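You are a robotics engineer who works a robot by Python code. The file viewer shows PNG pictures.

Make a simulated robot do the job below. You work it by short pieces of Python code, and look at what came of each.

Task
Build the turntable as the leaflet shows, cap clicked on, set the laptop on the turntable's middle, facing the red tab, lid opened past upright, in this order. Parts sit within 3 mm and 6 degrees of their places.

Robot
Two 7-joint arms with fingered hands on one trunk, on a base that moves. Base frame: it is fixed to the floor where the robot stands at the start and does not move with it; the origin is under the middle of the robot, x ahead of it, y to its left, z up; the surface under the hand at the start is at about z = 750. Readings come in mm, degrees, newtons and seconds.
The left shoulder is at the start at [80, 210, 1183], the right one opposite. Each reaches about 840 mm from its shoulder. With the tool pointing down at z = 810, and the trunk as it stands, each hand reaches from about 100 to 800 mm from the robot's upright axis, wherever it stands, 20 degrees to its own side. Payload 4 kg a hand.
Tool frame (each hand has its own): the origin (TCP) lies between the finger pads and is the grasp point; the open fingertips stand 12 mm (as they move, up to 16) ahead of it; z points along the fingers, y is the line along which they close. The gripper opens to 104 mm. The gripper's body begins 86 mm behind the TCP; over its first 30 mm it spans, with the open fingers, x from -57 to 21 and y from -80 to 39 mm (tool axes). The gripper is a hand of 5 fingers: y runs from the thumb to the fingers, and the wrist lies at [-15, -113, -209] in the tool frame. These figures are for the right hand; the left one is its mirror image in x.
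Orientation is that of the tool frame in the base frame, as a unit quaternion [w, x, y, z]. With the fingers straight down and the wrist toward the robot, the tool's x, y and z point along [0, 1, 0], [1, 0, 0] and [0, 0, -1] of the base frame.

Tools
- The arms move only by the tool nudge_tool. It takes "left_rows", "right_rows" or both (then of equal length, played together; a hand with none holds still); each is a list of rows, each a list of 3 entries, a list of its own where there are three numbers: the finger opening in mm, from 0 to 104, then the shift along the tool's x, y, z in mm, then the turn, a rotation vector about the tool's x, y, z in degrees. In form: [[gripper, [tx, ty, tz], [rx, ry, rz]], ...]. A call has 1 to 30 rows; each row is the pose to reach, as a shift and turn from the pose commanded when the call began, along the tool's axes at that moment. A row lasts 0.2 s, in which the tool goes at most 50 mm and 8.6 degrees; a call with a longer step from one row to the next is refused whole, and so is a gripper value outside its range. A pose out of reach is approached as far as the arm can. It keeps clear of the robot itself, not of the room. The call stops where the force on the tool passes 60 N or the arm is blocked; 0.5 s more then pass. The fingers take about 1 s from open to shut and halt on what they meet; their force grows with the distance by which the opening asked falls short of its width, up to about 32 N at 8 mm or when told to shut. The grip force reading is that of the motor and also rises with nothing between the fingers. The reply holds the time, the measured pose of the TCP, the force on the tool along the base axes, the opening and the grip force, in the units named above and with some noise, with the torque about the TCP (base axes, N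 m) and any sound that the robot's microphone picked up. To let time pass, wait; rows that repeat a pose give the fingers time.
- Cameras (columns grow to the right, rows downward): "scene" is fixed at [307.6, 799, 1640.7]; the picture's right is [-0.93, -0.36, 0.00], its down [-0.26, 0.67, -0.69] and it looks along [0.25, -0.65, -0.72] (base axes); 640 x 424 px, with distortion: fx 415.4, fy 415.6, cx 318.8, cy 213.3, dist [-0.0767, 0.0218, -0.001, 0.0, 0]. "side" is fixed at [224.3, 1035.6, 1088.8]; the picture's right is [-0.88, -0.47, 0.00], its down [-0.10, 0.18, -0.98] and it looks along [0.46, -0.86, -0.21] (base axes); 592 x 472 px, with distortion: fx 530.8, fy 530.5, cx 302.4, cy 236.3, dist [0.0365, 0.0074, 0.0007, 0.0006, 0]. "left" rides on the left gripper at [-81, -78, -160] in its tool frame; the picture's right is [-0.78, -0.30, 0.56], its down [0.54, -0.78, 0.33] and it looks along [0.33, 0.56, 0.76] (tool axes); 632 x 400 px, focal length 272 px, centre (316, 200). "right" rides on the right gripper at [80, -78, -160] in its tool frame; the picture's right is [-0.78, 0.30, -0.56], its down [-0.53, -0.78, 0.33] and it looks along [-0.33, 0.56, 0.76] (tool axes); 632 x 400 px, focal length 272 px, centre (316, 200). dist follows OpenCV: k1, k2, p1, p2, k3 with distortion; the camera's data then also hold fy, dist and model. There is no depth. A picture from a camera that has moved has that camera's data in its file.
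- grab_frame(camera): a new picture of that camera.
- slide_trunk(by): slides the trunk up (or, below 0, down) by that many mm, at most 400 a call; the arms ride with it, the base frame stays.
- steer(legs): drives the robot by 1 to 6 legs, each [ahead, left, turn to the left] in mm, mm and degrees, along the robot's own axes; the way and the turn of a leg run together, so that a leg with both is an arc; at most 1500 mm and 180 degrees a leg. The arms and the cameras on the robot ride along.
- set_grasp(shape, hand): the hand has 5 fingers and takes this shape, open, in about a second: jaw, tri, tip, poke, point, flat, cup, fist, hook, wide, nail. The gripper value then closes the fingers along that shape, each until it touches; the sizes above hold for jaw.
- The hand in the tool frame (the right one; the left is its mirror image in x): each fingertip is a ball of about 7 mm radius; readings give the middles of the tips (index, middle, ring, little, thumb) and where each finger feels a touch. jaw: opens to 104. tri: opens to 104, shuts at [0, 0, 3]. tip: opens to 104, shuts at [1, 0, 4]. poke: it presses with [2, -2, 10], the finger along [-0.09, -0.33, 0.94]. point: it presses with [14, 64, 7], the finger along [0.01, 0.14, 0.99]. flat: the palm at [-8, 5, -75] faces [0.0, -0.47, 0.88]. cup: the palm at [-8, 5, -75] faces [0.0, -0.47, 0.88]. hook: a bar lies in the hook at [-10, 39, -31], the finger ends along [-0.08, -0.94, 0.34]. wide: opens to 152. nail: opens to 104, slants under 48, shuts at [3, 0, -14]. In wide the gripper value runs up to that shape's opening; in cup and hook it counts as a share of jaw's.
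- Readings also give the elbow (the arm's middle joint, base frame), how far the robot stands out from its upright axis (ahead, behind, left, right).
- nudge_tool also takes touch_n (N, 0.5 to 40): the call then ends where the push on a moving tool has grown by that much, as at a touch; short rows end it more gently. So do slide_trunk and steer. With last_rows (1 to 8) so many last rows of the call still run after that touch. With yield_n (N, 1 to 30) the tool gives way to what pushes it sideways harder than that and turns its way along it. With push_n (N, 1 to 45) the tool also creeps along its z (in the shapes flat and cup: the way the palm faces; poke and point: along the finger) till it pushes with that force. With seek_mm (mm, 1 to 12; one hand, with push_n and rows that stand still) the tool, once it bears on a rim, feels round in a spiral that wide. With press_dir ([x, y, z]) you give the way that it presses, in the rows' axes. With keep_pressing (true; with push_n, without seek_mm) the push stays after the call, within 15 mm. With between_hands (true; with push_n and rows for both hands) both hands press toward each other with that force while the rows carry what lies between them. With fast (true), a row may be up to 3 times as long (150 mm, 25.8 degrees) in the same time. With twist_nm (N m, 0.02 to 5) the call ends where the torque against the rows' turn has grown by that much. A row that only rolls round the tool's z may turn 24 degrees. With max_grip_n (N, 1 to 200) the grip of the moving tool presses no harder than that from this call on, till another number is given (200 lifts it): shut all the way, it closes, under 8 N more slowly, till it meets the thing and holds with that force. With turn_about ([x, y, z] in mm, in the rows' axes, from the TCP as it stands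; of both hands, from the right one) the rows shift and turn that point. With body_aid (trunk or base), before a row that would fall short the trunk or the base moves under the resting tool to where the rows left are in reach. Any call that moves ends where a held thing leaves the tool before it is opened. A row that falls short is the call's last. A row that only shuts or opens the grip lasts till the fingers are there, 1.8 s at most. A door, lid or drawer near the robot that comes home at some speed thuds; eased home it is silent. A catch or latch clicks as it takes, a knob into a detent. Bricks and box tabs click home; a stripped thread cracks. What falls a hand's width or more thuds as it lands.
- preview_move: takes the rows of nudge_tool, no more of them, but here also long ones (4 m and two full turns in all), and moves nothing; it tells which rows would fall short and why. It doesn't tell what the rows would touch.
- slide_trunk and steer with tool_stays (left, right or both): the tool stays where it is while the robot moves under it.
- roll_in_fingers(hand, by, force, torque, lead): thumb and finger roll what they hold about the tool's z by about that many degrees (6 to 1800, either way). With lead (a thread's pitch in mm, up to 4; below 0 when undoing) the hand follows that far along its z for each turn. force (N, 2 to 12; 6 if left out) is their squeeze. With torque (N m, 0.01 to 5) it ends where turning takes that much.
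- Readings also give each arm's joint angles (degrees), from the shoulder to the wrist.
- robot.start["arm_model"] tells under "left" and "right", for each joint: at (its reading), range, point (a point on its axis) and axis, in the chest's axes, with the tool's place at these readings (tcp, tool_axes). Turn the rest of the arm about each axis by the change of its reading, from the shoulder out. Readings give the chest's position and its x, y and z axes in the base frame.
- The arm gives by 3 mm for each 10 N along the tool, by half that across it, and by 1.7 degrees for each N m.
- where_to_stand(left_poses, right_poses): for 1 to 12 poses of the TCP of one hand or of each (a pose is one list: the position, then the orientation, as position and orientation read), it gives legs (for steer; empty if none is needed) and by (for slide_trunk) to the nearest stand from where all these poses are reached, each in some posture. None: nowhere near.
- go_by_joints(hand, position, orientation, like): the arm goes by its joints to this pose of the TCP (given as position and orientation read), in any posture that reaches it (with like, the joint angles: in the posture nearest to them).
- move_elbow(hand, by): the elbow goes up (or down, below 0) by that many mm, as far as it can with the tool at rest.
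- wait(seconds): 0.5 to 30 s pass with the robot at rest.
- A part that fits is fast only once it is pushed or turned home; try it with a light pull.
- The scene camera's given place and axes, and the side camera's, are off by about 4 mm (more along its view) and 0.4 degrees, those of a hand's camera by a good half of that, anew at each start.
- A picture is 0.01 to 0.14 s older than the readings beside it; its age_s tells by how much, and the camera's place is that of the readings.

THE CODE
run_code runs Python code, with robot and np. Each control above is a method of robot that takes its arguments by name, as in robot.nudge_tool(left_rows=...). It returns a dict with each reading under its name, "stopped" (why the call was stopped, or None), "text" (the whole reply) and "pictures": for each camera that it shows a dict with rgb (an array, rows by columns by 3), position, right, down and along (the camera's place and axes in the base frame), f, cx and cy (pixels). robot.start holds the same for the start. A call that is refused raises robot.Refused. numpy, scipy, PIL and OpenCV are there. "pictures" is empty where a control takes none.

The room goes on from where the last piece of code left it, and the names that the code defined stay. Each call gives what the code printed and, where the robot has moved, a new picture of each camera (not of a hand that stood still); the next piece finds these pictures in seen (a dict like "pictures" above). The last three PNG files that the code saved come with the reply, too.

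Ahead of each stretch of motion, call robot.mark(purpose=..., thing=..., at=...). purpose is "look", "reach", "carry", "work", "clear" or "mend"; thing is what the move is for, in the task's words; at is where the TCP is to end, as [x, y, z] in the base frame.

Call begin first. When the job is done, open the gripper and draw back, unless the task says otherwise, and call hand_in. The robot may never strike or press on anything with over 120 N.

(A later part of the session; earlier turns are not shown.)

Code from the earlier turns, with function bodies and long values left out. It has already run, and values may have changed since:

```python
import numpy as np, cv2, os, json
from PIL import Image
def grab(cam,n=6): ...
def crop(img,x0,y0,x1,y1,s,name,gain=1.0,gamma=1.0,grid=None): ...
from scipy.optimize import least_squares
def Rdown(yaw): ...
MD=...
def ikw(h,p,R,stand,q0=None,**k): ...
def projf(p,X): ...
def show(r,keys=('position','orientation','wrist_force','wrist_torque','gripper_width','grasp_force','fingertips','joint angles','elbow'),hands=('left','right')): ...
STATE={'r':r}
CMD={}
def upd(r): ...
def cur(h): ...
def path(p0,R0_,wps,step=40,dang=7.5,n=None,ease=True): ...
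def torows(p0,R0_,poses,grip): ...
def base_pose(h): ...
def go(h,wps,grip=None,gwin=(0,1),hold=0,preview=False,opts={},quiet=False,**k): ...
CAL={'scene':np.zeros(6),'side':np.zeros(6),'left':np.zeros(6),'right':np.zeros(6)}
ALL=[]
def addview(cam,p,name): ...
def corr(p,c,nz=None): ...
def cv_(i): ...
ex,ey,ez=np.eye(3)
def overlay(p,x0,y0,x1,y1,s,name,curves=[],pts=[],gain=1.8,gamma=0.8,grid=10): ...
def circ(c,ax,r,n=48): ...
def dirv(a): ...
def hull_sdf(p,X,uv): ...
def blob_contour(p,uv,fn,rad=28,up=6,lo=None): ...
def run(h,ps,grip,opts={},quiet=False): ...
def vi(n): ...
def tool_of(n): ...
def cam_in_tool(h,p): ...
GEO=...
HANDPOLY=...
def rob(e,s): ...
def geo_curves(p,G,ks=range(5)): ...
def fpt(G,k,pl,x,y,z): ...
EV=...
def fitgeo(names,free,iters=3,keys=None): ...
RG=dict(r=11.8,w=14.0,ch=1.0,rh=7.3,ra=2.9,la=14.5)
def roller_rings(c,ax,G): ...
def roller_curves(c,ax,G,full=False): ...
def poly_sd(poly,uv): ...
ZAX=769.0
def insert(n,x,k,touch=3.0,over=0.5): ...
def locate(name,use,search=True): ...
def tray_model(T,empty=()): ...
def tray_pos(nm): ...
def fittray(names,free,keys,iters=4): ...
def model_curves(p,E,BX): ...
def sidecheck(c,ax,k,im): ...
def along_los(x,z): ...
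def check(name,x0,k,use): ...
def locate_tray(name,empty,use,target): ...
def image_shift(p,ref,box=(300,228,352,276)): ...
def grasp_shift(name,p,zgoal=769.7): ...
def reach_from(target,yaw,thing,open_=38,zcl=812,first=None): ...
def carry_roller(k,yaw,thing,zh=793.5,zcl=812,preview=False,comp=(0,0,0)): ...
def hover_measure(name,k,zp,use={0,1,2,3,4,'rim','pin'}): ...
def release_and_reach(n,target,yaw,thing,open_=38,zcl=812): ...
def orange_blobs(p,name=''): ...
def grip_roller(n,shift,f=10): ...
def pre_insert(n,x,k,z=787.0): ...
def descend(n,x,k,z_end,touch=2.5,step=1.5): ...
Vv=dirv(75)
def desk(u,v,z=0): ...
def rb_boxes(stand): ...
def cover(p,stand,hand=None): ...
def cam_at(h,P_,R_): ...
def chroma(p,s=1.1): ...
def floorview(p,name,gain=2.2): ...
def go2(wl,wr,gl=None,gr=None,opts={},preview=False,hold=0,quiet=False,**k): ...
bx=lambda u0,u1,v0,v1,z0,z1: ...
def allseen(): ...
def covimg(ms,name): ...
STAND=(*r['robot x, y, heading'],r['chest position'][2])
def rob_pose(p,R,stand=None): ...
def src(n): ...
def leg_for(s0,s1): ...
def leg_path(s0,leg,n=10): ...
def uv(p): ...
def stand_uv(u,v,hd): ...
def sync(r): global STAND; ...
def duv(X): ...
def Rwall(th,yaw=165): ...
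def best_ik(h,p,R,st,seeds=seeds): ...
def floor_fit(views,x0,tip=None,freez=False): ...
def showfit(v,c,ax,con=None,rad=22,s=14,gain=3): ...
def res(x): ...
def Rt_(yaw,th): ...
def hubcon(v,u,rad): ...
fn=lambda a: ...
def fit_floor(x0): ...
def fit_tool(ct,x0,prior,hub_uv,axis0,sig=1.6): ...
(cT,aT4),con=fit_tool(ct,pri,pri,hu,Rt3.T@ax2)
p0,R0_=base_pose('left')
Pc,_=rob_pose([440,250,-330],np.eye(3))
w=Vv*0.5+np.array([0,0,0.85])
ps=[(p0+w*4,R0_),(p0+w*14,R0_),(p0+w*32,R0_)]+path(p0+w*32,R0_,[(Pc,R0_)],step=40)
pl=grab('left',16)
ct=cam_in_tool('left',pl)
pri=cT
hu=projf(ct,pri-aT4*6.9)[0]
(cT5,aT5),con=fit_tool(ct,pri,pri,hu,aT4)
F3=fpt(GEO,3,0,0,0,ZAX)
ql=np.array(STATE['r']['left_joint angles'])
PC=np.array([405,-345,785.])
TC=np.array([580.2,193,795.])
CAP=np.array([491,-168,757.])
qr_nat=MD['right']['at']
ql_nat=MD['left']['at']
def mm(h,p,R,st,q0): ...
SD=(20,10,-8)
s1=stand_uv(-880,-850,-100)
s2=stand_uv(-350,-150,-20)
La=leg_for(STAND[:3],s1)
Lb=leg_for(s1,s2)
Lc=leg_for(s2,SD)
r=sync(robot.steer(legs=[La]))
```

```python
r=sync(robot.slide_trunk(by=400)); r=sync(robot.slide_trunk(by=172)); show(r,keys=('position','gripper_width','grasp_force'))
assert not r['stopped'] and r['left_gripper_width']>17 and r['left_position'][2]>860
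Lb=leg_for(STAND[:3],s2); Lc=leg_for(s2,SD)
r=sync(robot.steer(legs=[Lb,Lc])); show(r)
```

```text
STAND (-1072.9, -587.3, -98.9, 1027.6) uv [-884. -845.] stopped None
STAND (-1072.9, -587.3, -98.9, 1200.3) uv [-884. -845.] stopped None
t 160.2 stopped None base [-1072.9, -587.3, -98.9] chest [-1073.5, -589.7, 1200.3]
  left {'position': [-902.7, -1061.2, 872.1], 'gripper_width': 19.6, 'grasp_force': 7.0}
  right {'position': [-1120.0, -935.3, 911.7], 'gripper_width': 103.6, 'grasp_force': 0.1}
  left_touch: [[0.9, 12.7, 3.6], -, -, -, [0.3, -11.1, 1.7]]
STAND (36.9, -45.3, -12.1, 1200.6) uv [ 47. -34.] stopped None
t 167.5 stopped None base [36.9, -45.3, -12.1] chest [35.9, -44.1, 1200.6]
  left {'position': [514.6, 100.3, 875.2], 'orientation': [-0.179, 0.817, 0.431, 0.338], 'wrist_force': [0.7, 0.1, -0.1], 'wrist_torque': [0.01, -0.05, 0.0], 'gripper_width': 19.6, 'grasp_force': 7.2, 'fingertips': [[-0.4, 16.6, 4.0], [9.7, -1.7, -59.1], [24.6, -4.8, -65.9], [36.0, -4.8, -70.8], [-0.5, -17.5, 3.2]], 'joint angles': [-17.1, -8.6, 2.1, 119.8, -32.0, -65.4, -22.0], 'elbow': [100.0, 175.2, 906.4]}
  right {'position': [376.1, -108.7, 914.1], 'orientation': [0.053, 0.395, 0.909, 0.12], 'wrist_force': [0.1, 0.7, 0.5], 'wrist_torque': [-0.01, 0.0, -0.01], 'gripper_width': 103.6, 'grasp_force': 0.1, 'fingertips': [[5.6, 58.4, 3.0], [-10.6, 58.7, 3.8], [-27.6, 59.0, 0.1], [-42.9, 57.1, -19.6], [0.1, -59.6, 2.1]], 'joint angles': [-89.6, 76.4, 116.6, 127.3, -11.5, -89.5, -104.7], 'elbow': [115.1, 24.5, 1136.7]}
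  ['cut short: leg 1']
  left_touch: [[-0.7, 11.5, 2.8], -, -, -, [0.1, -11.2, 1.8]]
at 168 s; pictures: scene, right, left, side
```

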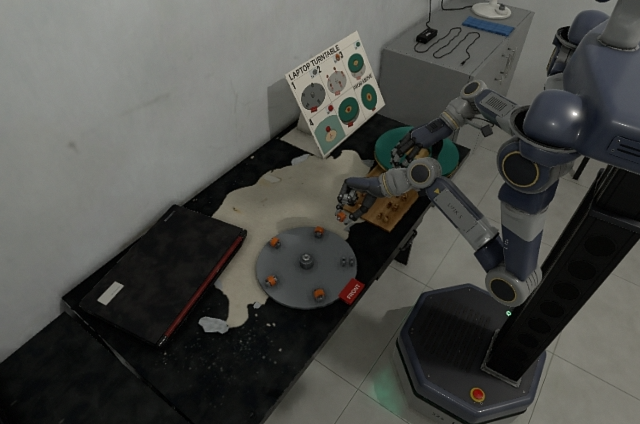

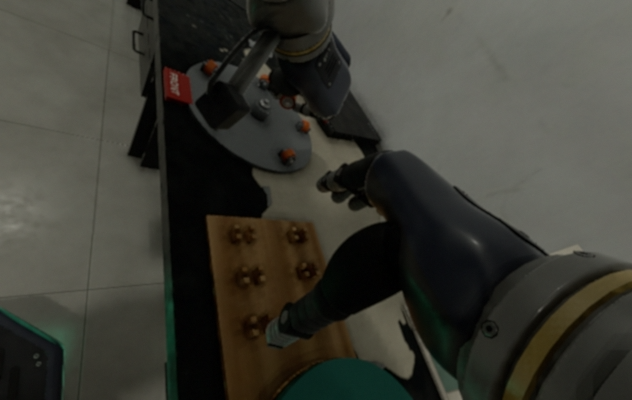

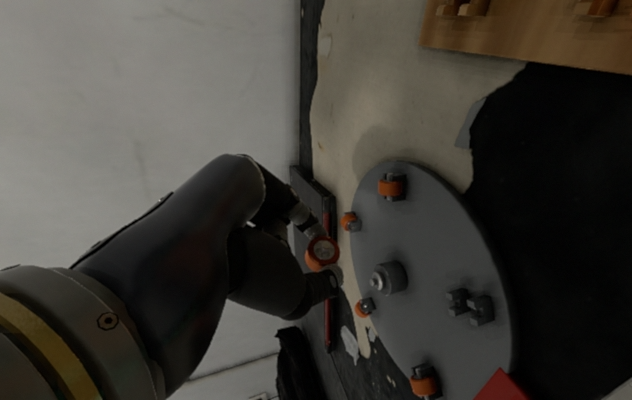

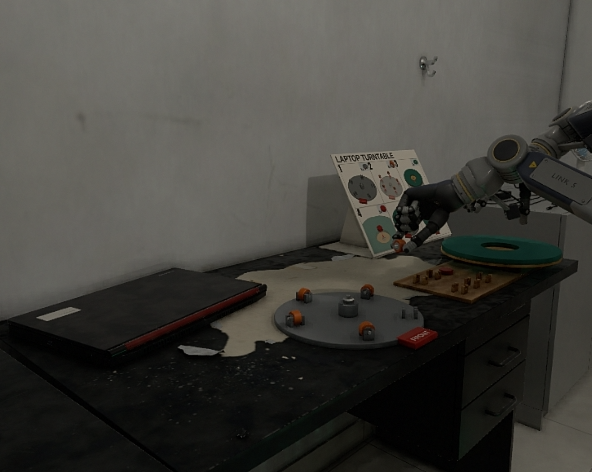

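```python
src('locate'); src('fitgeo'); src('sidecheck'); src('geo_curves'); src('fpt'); print(GEO)
p=locate('back1',{0,1,2,3,4,'rim','pin'})
v=cv_('back1'); overlay(v,320,140,560,400,4,'a.png',geo_curves(v,GEO),gain=2.2,grid=20)
print(tool_of('back1')[0],cur('left')[0])
Rg=Rt_(GEO['yaw']+216-270,45)
go('left',[(fpt(GEO,3,0,0,0,795)-Rg@[1.5,0,3.7],Rg)],preview=True)
```

```text
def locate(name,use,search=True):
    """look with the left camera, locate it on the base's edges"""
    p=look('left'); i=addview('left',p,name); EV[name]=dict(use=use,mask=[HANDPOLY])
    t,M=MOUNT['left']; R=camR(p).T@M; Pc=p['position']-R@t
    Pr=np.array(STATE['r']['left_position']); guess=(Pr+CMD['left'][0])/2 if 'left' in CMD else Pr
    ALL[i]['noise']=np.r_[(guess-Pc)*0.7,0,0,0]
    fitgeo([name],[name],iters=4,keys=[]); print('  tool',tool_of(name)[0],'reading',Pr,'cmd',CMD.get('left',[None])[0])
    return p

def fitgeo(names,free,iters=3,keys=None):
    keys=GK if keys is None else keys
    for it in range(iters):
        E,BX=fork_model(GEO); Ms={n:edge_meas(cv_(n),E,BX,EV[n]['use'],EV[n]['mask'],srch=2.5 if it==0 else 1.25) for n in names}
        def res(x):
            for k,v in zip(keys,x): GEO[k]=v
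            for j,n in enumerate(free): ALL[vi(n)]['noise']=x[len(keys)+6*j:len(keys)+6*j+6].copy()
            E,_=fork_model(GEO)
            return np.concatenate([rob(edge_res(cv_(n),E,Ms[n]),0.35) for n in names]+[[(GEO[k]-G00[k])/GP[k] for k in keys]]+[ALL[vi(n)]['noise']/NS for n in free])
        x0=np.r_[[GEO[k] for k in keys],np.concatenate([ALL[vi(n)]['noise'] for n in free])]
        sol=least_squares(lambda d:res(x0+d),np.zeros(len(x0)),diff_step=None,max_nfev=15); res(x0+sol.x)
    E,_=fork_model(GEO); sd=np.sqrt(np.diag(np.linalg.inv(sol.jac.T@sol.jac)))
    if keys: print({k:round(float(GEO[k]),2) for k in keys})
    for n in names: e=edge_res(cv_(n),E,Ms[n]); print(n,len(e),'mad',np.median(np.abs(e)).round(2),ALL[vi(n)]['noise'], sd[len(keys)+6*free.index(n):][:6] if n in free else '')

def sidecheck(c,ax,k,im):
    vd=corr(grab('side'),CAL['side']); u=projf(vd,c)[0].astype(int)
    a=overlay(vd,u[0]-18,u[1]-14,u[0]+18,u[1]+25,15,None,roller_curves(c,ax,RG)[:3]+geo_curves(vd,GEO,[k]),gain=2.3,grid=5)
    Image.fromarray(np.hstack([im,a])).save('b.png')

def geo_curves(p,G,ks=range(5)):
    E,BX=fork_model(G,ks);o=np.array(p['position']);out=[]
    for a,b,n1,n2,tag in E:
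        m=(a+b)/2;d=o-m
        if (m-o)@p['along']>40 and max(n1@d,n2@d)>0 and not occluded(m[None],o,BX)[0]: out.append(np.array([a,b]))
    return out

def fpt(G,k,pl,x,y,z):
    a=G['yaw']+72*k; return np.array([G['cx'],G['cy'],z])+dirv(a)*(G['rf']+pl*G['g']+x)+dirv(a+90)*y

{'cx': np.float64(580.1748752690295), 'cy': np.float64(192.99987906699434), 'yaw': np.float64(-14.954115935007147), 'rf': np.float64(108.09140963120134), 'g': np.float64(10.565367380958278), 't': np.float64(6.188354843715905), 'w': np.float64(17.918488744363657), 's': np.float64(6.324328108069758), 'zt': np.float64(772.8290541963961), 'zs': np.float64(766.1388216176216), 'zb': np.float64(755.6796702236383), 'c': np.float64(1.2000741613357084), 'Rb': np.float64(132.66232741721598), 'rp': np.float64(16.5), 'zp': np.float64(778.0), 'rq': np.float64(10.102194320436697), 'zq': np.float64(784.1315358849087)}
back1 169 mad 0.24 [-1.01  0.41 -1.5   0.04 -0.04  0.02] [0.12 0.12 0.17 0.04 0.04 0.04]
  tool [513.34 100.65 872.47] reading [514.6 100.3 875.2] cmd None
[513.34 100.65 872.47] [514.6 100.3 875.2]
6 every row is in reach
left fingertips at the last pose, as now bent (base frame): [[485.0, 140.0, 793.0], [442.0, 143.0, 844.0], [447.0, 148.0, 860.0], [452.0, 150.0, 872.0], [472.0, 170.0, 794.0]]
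at 168 s; pictures: scene, side, a.png
```

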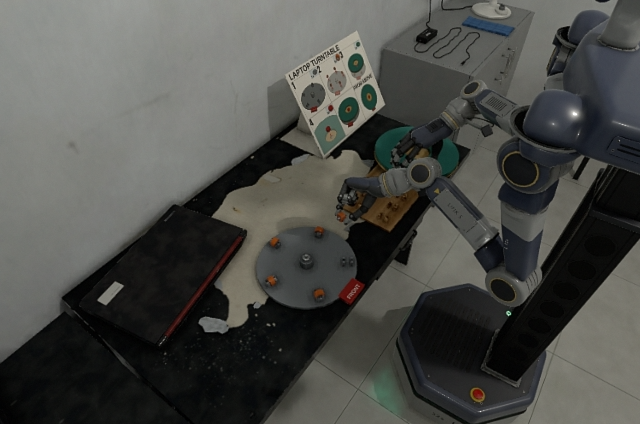

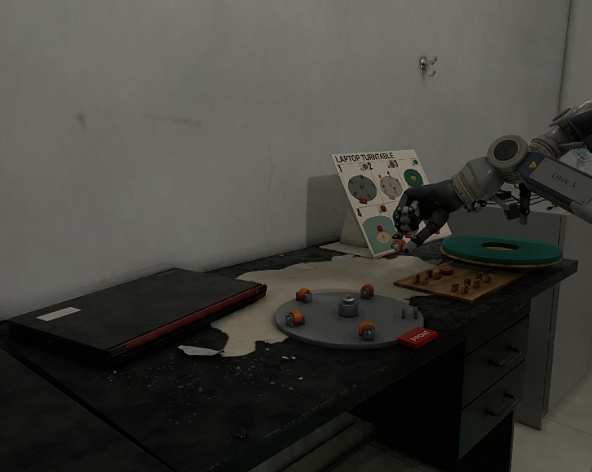

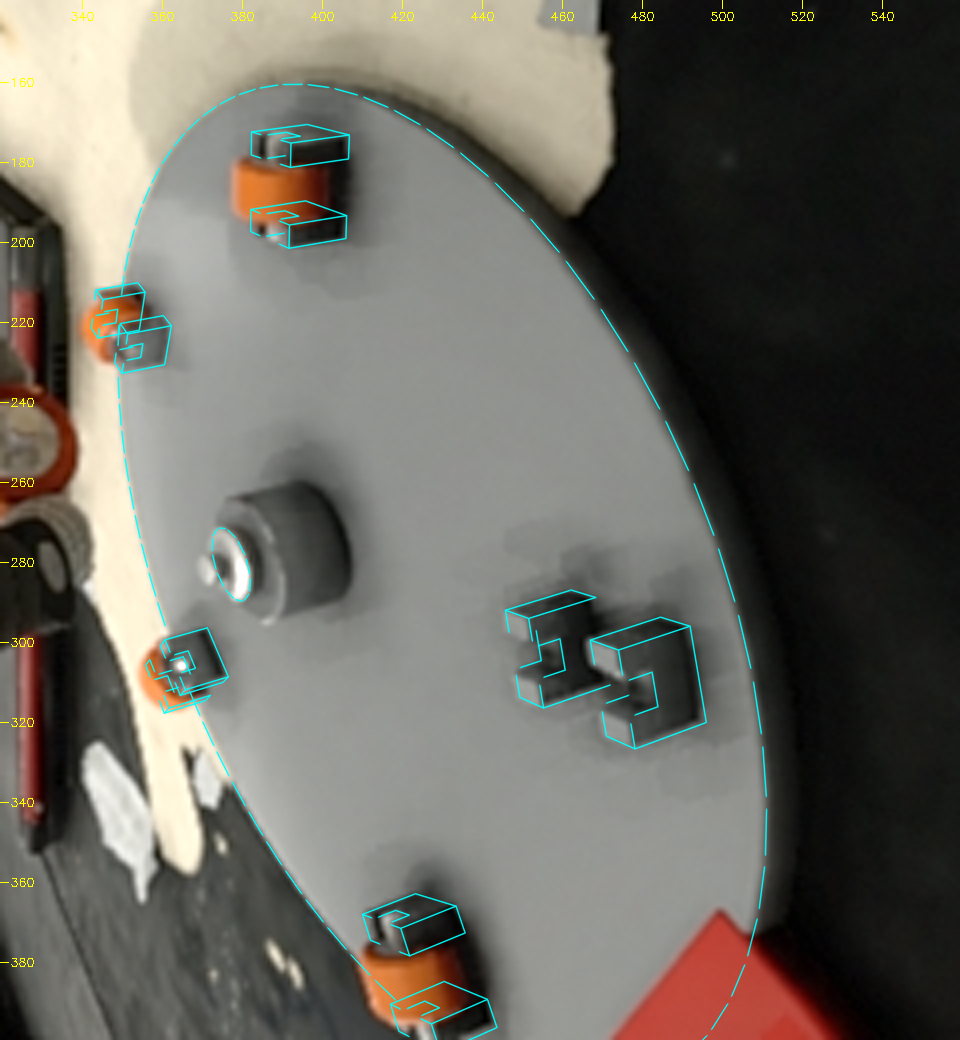

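```python
Pt,Rt=tool_of('back1'); pb=ALL[vi('back1')]['p']; ct=cam_in_tool('left',pb)
vs=corr(grab('side',16),CAL['side']); vc=corr(grab('scene',16),CAL['scene'])
pr=grab('right',16); addview('right',pr,'backR'); EV['backR']=dict(use={0,1,2,4,'rim','pin'},mask=[np.array([[195,75],[260,0],[345,0],[352,100],[330,122],[280,115],[262,80],[250,120],[215,130]])])
print(HANDPOLY)
fitgeo(['backR'],['backR'],iters=4,keys=[]); vr=cv_('backR')
c0=np.array([1.5,0,3.7]); a0=np.array([0.7071,0,0.7071])
ims=[showfit(v,Pt+Rt@c0,Rt@a0,rad=16,s=14,gain=2.2) for v in (vs,vc,vr)]
ims.append(showfit(ct,c0,a0,rad=28,s=8,gain=2.2))
Image.fromarray(np.vstack([np.hstack(ims[:2]),np.hstack(ims[2:])])).save('a.png')
overlay(vr,160,40,330,185,6,'b.png',geo_curves(vr,GEO),gain=2.2,grid=20);
```

```text
[[  0. 255.]
 [ 70. 255.]
 [200. 150.]
 [255. 145.]
 [325. 215.]
 [342. 240.]
 [347. 285.]
 [338. 300.]
 [300. 322.]
 [270. 322.]
 [228. 305.]
 [175. 400.]
 [  0. 400.]]
backR 63 mad 0.16 [-0.34 -0.13 -0.26 -0.06  0.01 -0.02] [0.55 0.45 0.6  0.08 0.07 0.08]
at 168 s; pictures: a.png, b.png
```

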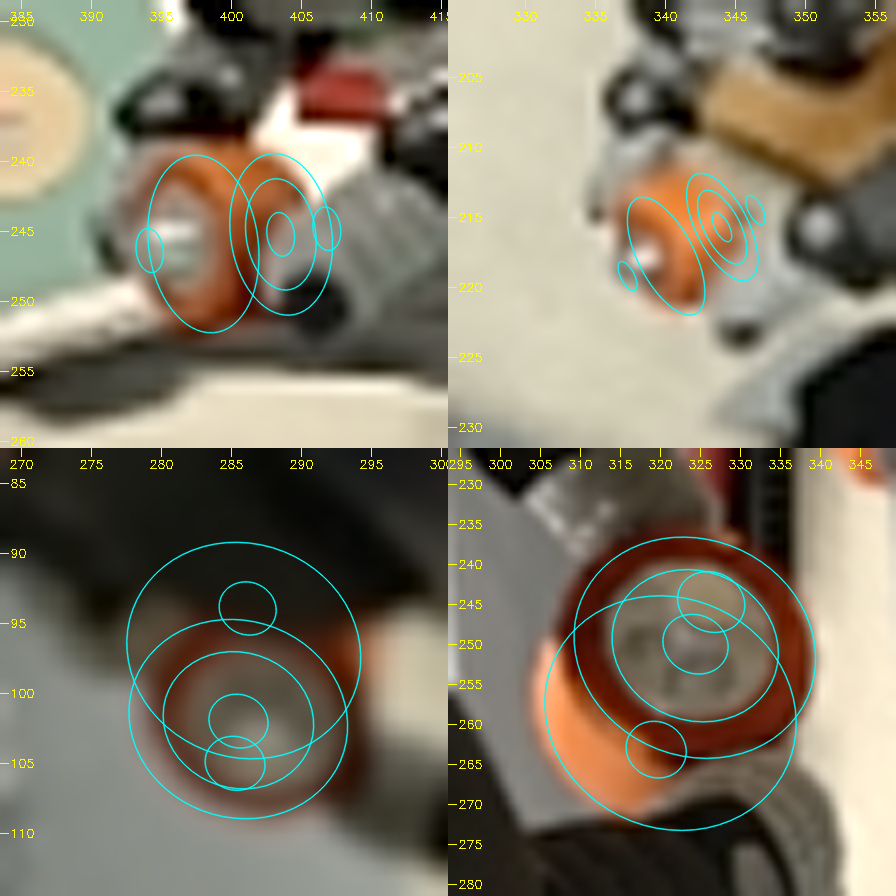

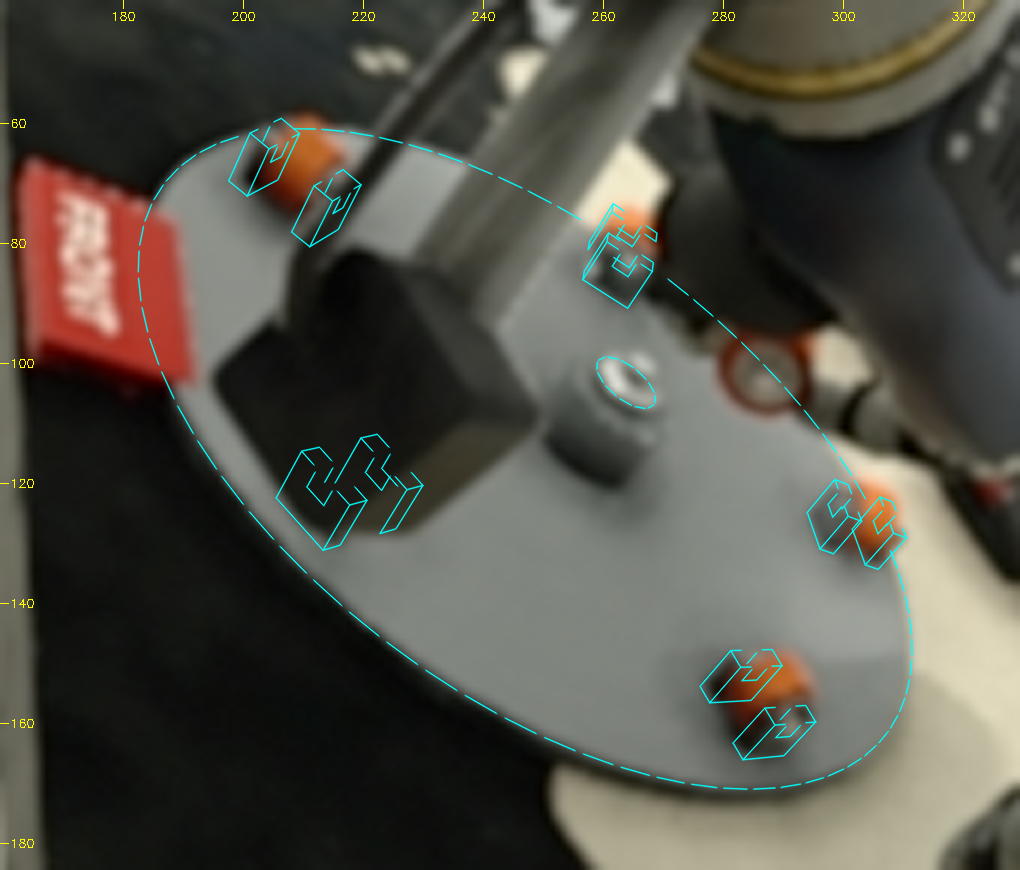

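```python
cH=np.array([2.7,1.2,6.2]); aH=a0.copy()
Rg=Rt_(GEO['yaw']+216-270,45); Ph=fpt(GEO,3,0,0,0,794)-Rg@cH
CMD['left']=(Pt,Rt)
robot.mark(purpose='carry',thing='roller',at=[float(v) for v in F3-Rg@cH])
r=go('left',[(Ph,Rg)],step=25,dang=6,hold=0)
p=locate('hov3',{0,1,2,3,4,'rim','pin'})
v=cv_('hov3'); overlay(v,280,100,480,340,4.5,'a.png',geo_curves(v,GEO),gain=2.2,grid=20)
Pt,Rt=tool_of('hov3'); c=Pt+Rt@cH; print('roller',c-F3, (c-F3)@dirv(201),(c-F3)@dirv(291))
vs=corr(grab('side',16),CAL['side']); vc=corr(grab('scene',16),CAL['scene'])
pr=grab('right',16); addview('right',pr,'hovR'); ALL[vi('hovR')]['noise']=ALL[vi('backR')]['noise'].copy(); vr=cv_('hovR')
def both(v,c,ax,rad=18,s=12,gain=2.2,dz=8):
    u=projf(v,c-[0,0,dz])[0].astype(int); return overlay(v,u[0]-rad,u[1]-rad,u[0]+rad,u[1]+rad,s,None,roller_curves(c,ax,RG)[:1]+roller_curves(c,-ax,RG)[:1]+[(q,(255,255,0)) for q in geo_curves(v,GEO,[3])],gain=gain,grid=5)
Image.fromarray(np.hstack([both(v,c,Rt@aH) for v in (vs,vc,vr)])).save('b.png')
```

```text
t 170.0 stopped None base [37.0, -45.3, -12.1] chest [38.1, -44.1, 1199.6]
  left {'position': [474.0, 151.5, 797.0], 'orientation': [-0.072, 0.909, 0.17, 0.373], 'wrist_force': [0.9, 0.5, -1.0], 'wrist_torque': [0.04, 0.01, -0.03], 'gripper_width': 19.6, 'grasp_force': 6.9, 'fingertips': [[-0.4, 16.6, 4.0], [9.7, -1.7, -59.1], [24.6, -4.8, -65.9], [36.0, -4.8, -70.8], [-0.5, -17.5, 3.2]], 'joint angles': [-40.2, -41.1, 39.0, 114.7, 40.3, -27.3, -77.9], 'elbow': [20.9, 303.0, 983.0]}
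  ["left joints allow a turn about the tool's z of: [100.0, -100.0]"]
  left_touch: [[-0.6, 12.1, 4.6], -, -, -, [0.0, -11.2, 1.9]]
  rows 7 err [ 1.  -1.5  0.5] [0.1  0.4  0.24]
hov3 84 mad 0.28 [-0.41 -0.81 -0.04 -0.02  0.08 -0.  ] [0.25 0.08 0.15 0.06 0.05 0.05]
  tool [471.72 151.68 795.75] reading [474.  151.5 797. ] cmd [472.99 153.04 796.47]
roller [-1.3  -1.32 24.22] 1.683236299226592 0.770912122963648
at 170 s; pictures: scene, left, side, a.png, b.png
```

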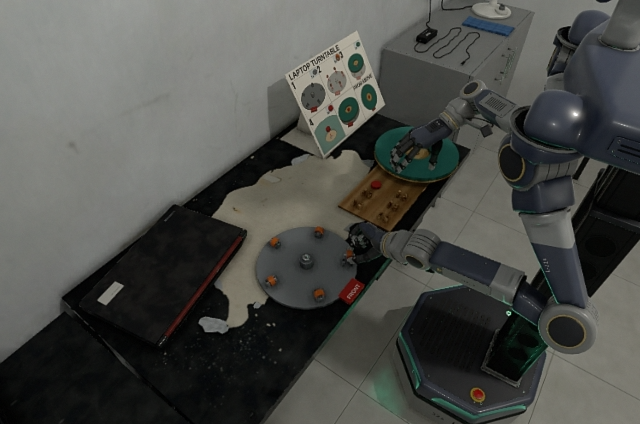

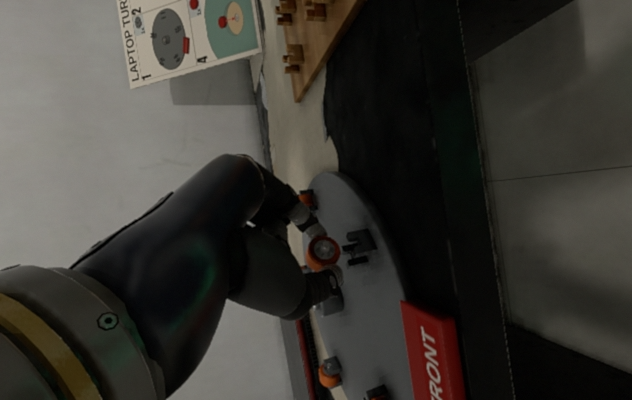

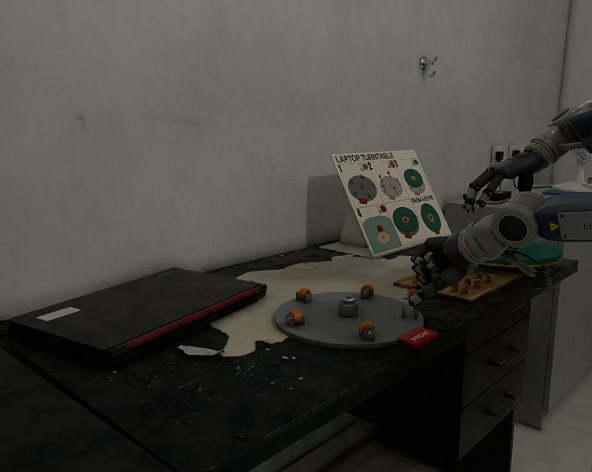

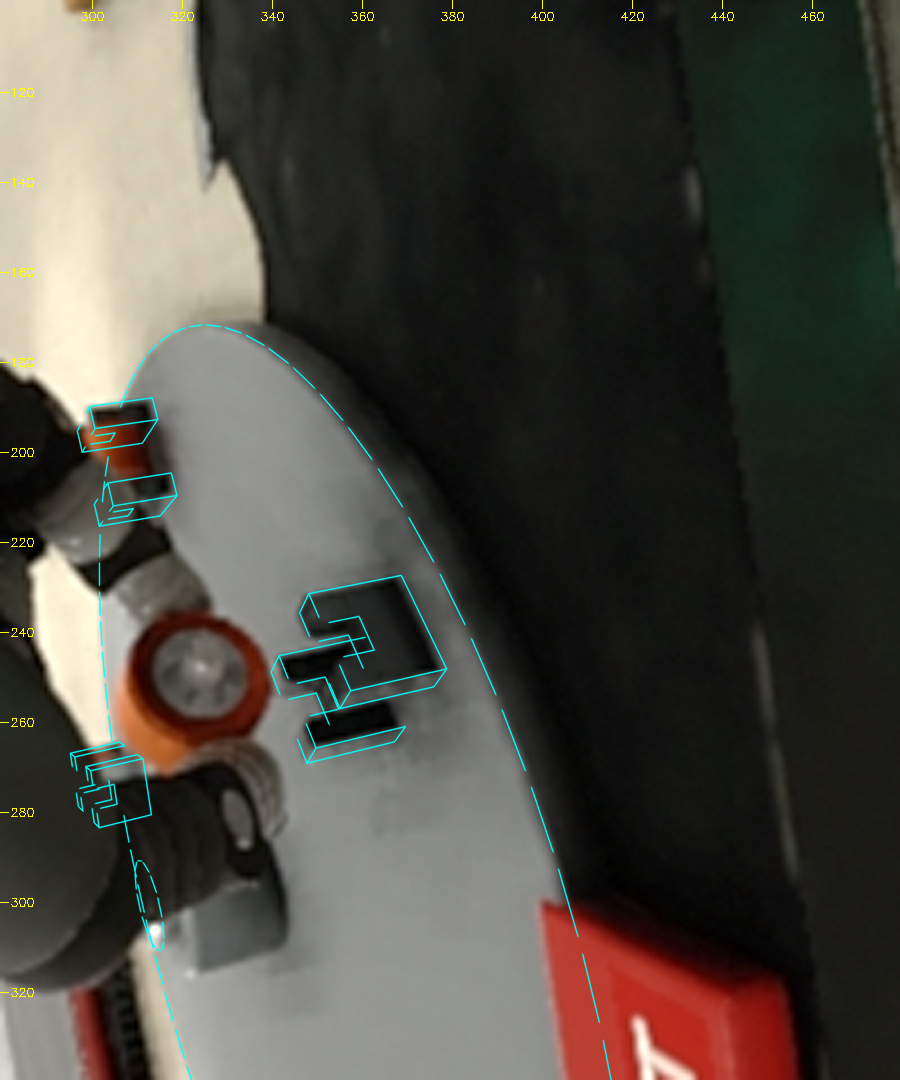

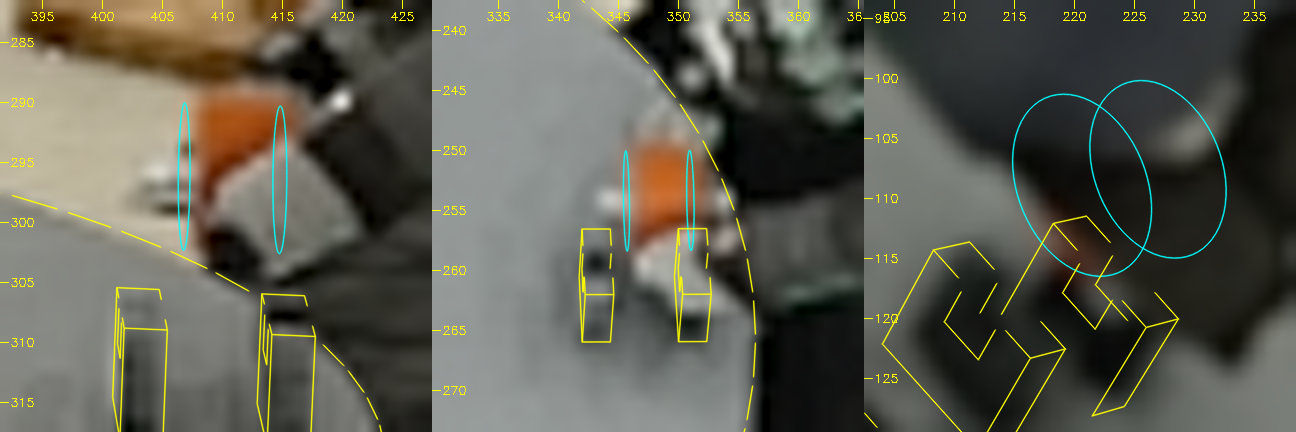

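```python
from scipy.ndimage import map_coordinates
RAD=dirv(GEO['yaw']+216); TAN=dirv(GEO['yaw']+216+90)
def prof(v,pts,ss=np.arange(-24,24.01,0.25)):
    out=[]
    for P in pts:
        u=projf(v,P+ss[:,None]*RAD); out.append(np.stack([map_coordinates(v['rgb'][...,i],[u[:,1],u[:,0]],order=3) for i in range(3)],-1))
    return ss,np.mean(out,0)
def plot(curves,name,W=1000,H=260):
    im=np.full((H*len(curves),W,3),255,np.uint8)
    for j,(ss,ys) in enumerate(curves):
        for g in range(-24,25,2):
            X=int((g+24)/48*(W-1)); cv2.line(im,(X,j*H),(X,(j+1)*H),(225,225,225) if g else (120,120,120),1); cv2.putText(im,str(g),(X-8,j*H+12),0,0.35,(0,0,0),1)
        for y,col in ys:
            y=(y-y.min())/(np.ptp(y)+1e-9); cv2.polylines(im,[np.c_[(ss+24)/48*(W-1),(j+1)*H-8-y*(H-30)].astype(np.int32)],False,col,1,cv2.LINE_AA)
    Image.fromarray(im).save(name)
def radial(zc,name='a.png',n=24):
    vs=corr(grab('side',n),CAL['side']); vc=corr(grab('scene',n),CAL['scene']); cur_=[]
    C=np.r_[F3[:2],zc]
    for v,pts in ((vs,[C+[0,0,z] for z in (8,9,10)]),(vc,[C+[0,0,z]*np.ones(3)+TAN*t for z,t in ((11,0),(10,5),(8,8))])):
        ss,a=prof(v,pts); o=(a[:,0]-a[:,1])
        o=o-np.percentile(o,20); k=np.argmax(o); h=o[k]/2; l=k; r_=k
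        while l>0 and o[l]>h: l-=1
        while r_<len(o)-1 and o[r_]>h: r_+=1
        el=np.interp(h,[o[l],o[l+1]],[ss[l],ss[l+1]]); er=np.interp(h,[o[r_],o[r_-1]],[ss[r_],ss[r_-1]])
        ss,b=prof(v,[np.r_[F3[:2],z]-TAN*9 for z in (758,760,762,764)])
        print('roller edges',round(el,2),round(er,2),'centre',round((el+er)/2,2))
        cur_.append((ss,[(o,(230,110,0)),(a.mean(1),(160,160,160)),(b.mean(1),(0,0,200))]))
    plot(cur_,name); return vs,vc
vs,vc=radial(793.2)
Image.fromarray(np.hstack([crop(vs['rgb'],395,283,427,325,18,'b.png',gain=2.2,gamma=0.8,grid=5),crop(vc['rgb'],334,238,366,280,18,'b.png',gain=2.2,gamma=0.8,grid=5)])).save('b.png')
```

```text
roller edges -4.45 9.74 centre 2.65
roller edges -4.22 9.51 centre 2.64
at 170 s; pictures: a.png, b.png
```

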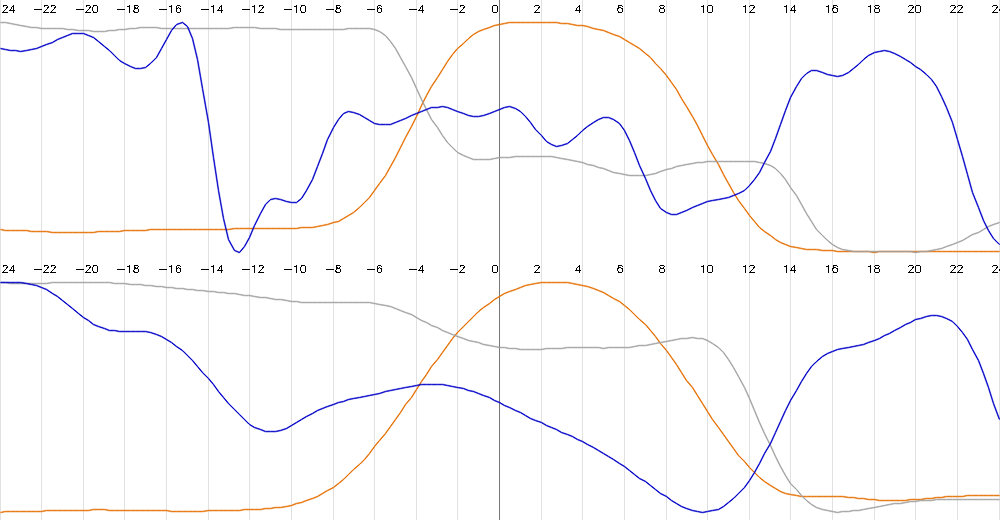

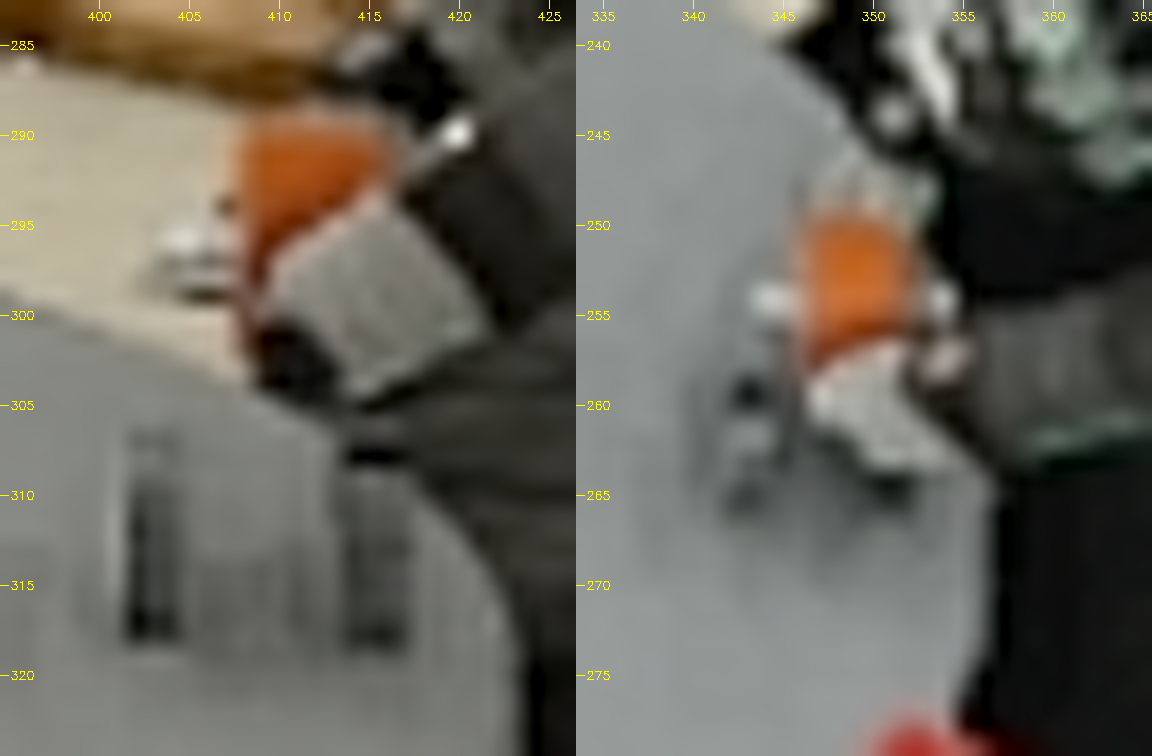

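```python
def held3(name,radoff,cH,aH,show_='a.png'):
    p=ALL[vi(name)]['p']; ct=cam_in_tool('left',p); Pt,Rt=tool_of(name)
    u=projf(ct,cH-aH*6.9)[0]; a=p['rgb']
    f=lambda a:0.5*(a[...,2]+a[...,1])-0.45*a[...,0]
    top=np.median(f(a[int(u[1])-6:int(u[1])+7,int(u[0])-6:int(u[0])+7])); hc=blob_contour(ct,u,lambda a:f(a)-0.4*top,13)
    g=lambda a:(a[...,0]-a[...,2])/(a.sum(-1)/3+10)
    oc=blob_contour(ct,u+[-3,4],lambda a:g(a)-0.55,26)
    e1=np.cross(aH,ey); e1/=np.linalg.norm(e1); e2=np.cross(aH,e1)
    def parts(x):
        a=aH+np.radians(x[3])*e1+np.radians(x[4])*e2; return x[:3],a/np.linalg.norm(a)
    x=np.r_[cH,0,0,0,0]
    for it in range(3):
        c,ax=parts(x); k=np.abs(hull_sdf(ct,np.vstack(roller_rings(c,ax,RG)),oc)-x[5])<(2.5 if it==0 else 1.0)
        def res(x):
            c,ax=parts(x)
            return np.r_[rob(hull_sdf(ct,np.vstack(roller_rings(c,ax,RG)),oc[k])-x[5],0.4)*0.4,rob(poly_sd(projf(ct,circ(c-ax*RG['w']/2,ax,RG['rh'],64)),hc)-x[6],0.4)*0.4,((Pt+Rt@c-F3)@RAD-radoff)/0.2,x[3:5]/2,x[5:]/0.7]
        xx=x.copy(); sol=least_squares(lambda d:res(xx+d),np.zeros(7),jac=lambda d:np.array([(res(xx+d+0.02*e)-res(xx+d-0.02*e))/0.04 for e in np.eye(7)]).T); x=xx+sol.x
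    c,ax=parts(x); C=Pt+Rt@c; A=Rt@ax
    print('held',x.round(2),'rad',((C-F3)@RAD).round(2),'tan',((C-F3)@TAN).round(2),'z',C[2].round(2),'axle yaw err',np.degrees(A@TAN).round(1),'dip',np.degrees(A[2]).round(1))
    v=cv_(name); im=overlay(v,295,215,385,285,11,None,roller_curves(C,A,RG)+[(q,(255,255,0)) for q in geo_curves(v,GEO,[3])],gain=2.6)
    for q in np.vstack([oc[k],hc]): cv2.circle(im,tuple(((q-[295,215]+0.5)*11).astype(int).tolist()),1,(0,255,0),-1)
    Image.fromarray(im).save(show_); return c,ax,C,A
cH2,aH2,C,A=held3('hov3',3.1,cH,aH)
```

```text
held [ 2.22  1.31  4.66 -1.16 -0.47 -0.5  -0.1 ] rad 3.1 tan 0.89 z 793.98 axle yaw err 0.2 dip 0.8
at 170 s; pictures: a.png
```

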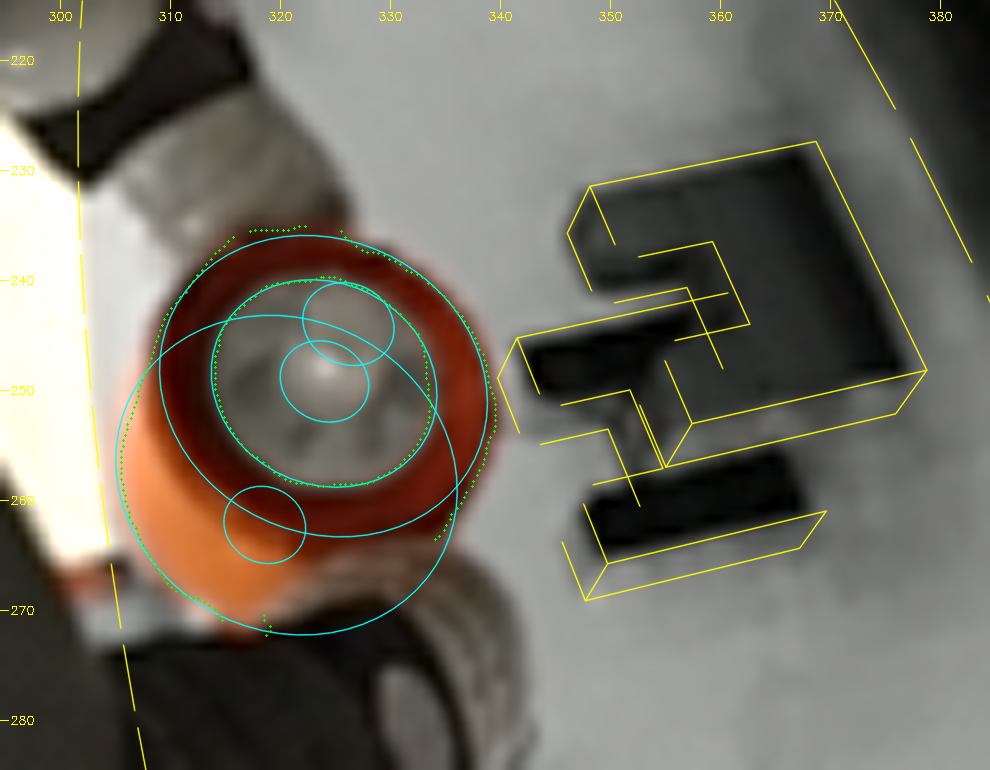

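```python
p0,R0_=base_pose('left'); d=-RAD*3.1-TAN*0.9+np.array([0,0,-7.5])
r=run('left',[(p0+d*[0.8,0.8,0.45],R0_),(p0+d,R0_),(p0+d,R0_)],10,quiet=False)
p=locate('pre3',{0,1,2,3,4,'rim','pin'})
vs,vc=radial(786.5,'b.png')
Pt,Rt=tool_of('pre3'); C=Pt+Rt@cH2; print('by hand camera: rad',((C-F3)@RAD).round(2),'tan',((C-F3)@TAN).round(2),C[2].round(2))
Image.fromarray(np.hstack([crop(vs['rgb'],395,283,427,325,18,'c.png',gain=2.2,gamma=0.8,grid=5),crop(vc['rgb'],334,238,366,280,18,'c.png',gain=2.2,gamma=0.8,grid=5)])).save('c.png')
```

```text
t 170.7 stopped None base [37.0, -45.3, -12.1] chest [38.2, -44.0, 1199.6]
  left {'position': [476.1, 155.8, 790.3], 'orientation': [-0.072, 0.909, 0.17, 0.373], 'wrist_force': [-0.7, 0.2, -0.5], 'wrist_torque': [0.02, 0.01, -0.01], 'gripper_width': 19.2, 'grasp_force': 7.0, 'fingertips': [[-0.4, 16.6, 4.0], [9.7, -1.7, -59.1], [24.6, -4.8, -65.9], [36.0, -4.8, -70.8], [0.9, -17.2, 2.8]], 'joint angles': [-41.7, -41.2, 39.9, 112.9, 41.8, -26.0, -78.7], 'elbow': [23.9, 305.4, 985.7]}
  ["left joints allow a turn about the tool's z of: [100.0, -250.0]"]
  left_touch: [[-0.1, 11.8, 4.2], -, -, -, [0.3, -11.3, 1.9]]
  rows 3 err [0.5 0.8 1.3] [0.1  0.4  0.24]
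pre3 75 mad 0.28 [-1.7   0.66 -0.59 -0.01  0.1   0.08] [0.24 0.08 0.14 0.05 0.05 0.05]
  tool [474.49 155.5  788.8 ] reading [476.1 155.8 790.3] cmd [475.56 155.   788.97]
roller edges -8.32 5.73 centre -1.3
roller edges -8.09 5.87 centre -1.11
by hand camera: rad -0.85 tan -1.68 787.04
at 171 s; pictures: scene, left, side, b.png, c.png
```

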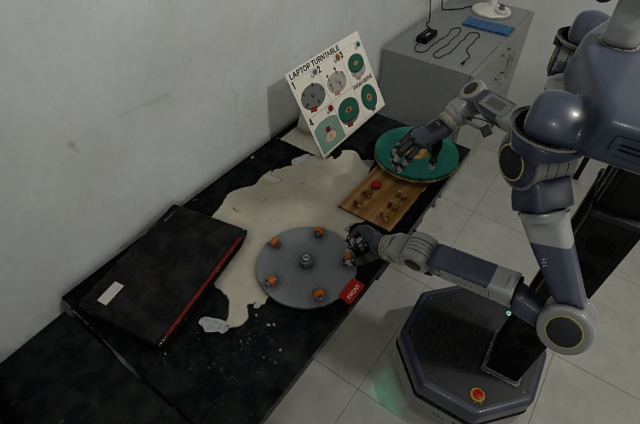

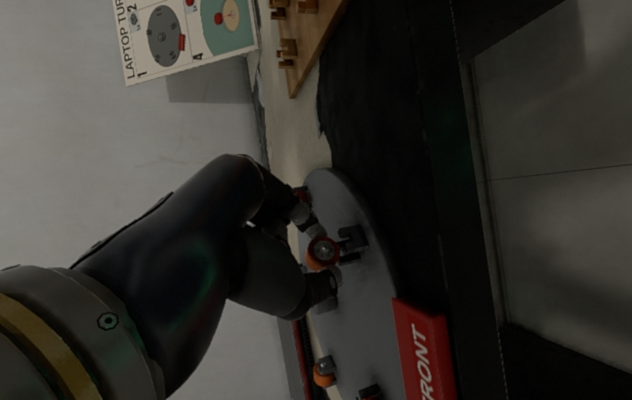

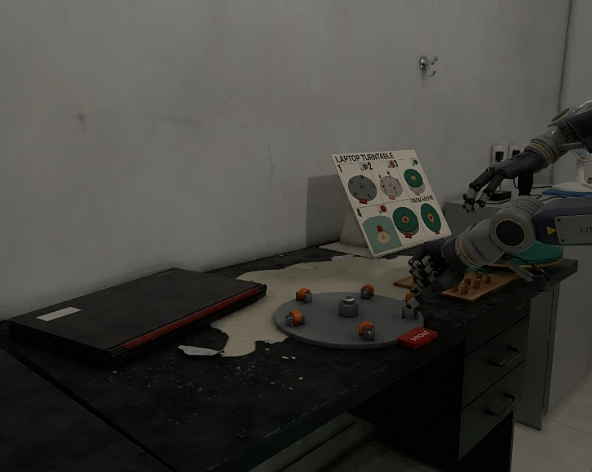

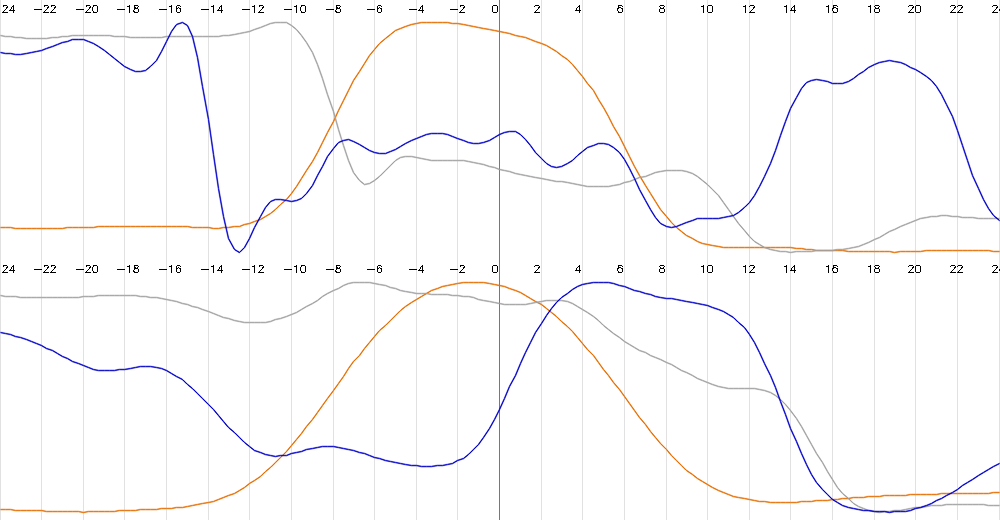

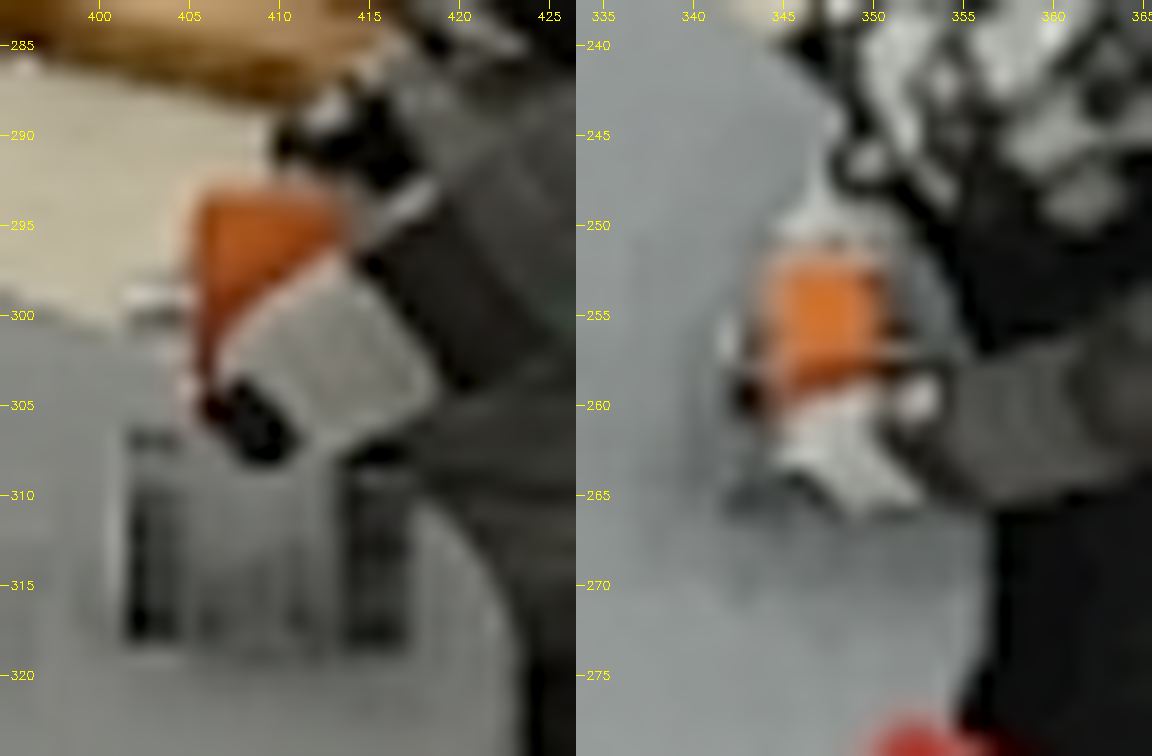

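```python
cH3,aH3,C,A=held3('pre3',-0.7,cH2,aH2,'a.png')
p0,R0_=base_pose('left'); dl=RAD*0.65-TAN*((C-F3)@TAN)*0.9
zs=[-0.5,-1.3,-2.1,-2.9,-3.7,-4.4]
r=run('left',[(p0+dl+[0,0,z],R0_) for z in zs],10,opts=dict(touch_n=2.5))
p=locate('pre4',{0,1,2,3,4,'rim','pin'})
Pt,Rt=tool_of('pre4'); C=Pt+Rt@cH3; print('by hand camera: rad',((C-F3)@RAD).round(2),'tan',((C-F3)@TAN).round(2),C[2].round(2))
vs,vc=radial(C[2],'b.png')
Image.fromarray(np.hstack([crop(vs['rgb'],395,283,427,325,18,'c.png',gain=2.2,gamma=0.8,grid=5),crop(vc['rgb'],334,238,366,280,18,'c.png',gain=2.2,gamma=0.8,grid=5)])).save('c.png')
_=held3('pre4',(C-F3)@RAD,cH3,aH3,'a.png')
```

```text
held [ 2.45  0.92  4.22 -0.09 -1.24 -0.59 -0.12] rad -0.7 tan -2.07 z 787.53 axle yaw err 1.4 dip 0.9
t 172.2 stopped None base [37.0, -45.3, -12.1] chest [38.0, -44.1, 1199.6]
  left {'position': [478.6, 154.3, 786.4], 'orientation': [-0.072, 0.909, 0.17, 0.373], 'wrist_force': [-0.2, -0.8, -0.2], 'wrist_torque': [0.01, 0.03, 0.02], 'gripper_width': 18.3, 'grasp_force': 7.3, 'fingertips': [[-0.4, 16.6, 4.0], [9.7, -1.7, -59.1], [24.6, -4.8, -65.9], [36.0, -4.8, -70.8], [0.1, -16.8, 2.6]], 'joint angles': [-41.7, -40.6, 39.4, 112.1, 41.3, -25.6, -78.8], 'elbow': [24.9, 302.0, 980.8]}
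  ["left joints allow a turn about the tool's z of: [100.0, -240.0]"]
  left_touch: [[-0.1, 12.2, 4.2], -, -, -, [0.0, -12.3, 3.1]]
  rows 6 err [3.  1.3 1.8] [0.1  0.4  0.24]
pre4 60 mad 0.28 [-0.03 -0.88 -0.45  0.08  0.1   0.09] [0.31 0.09 0.17 0.06 0.05 0.05]
  tool [474.91 153.29 784.27] reading [478.6 154.3 786.4] cmd [475.62 153.03 784.57]
by hand camera: rad -0.3 tan 0.15 782.98
roller edges -9.03 5.08 centre -1.97
roller edges -8.8 5.76 centre -1.52
held [ 2.12  1.13  4.56  1.61  0.01 -0.73 -0.1 ] rad -0.3 tan 0.36 z 782.5 axle yaw err 1.4 dip -0.8
at 172 s; pictures: scene, left, side, b.png, c.png, a.png
```

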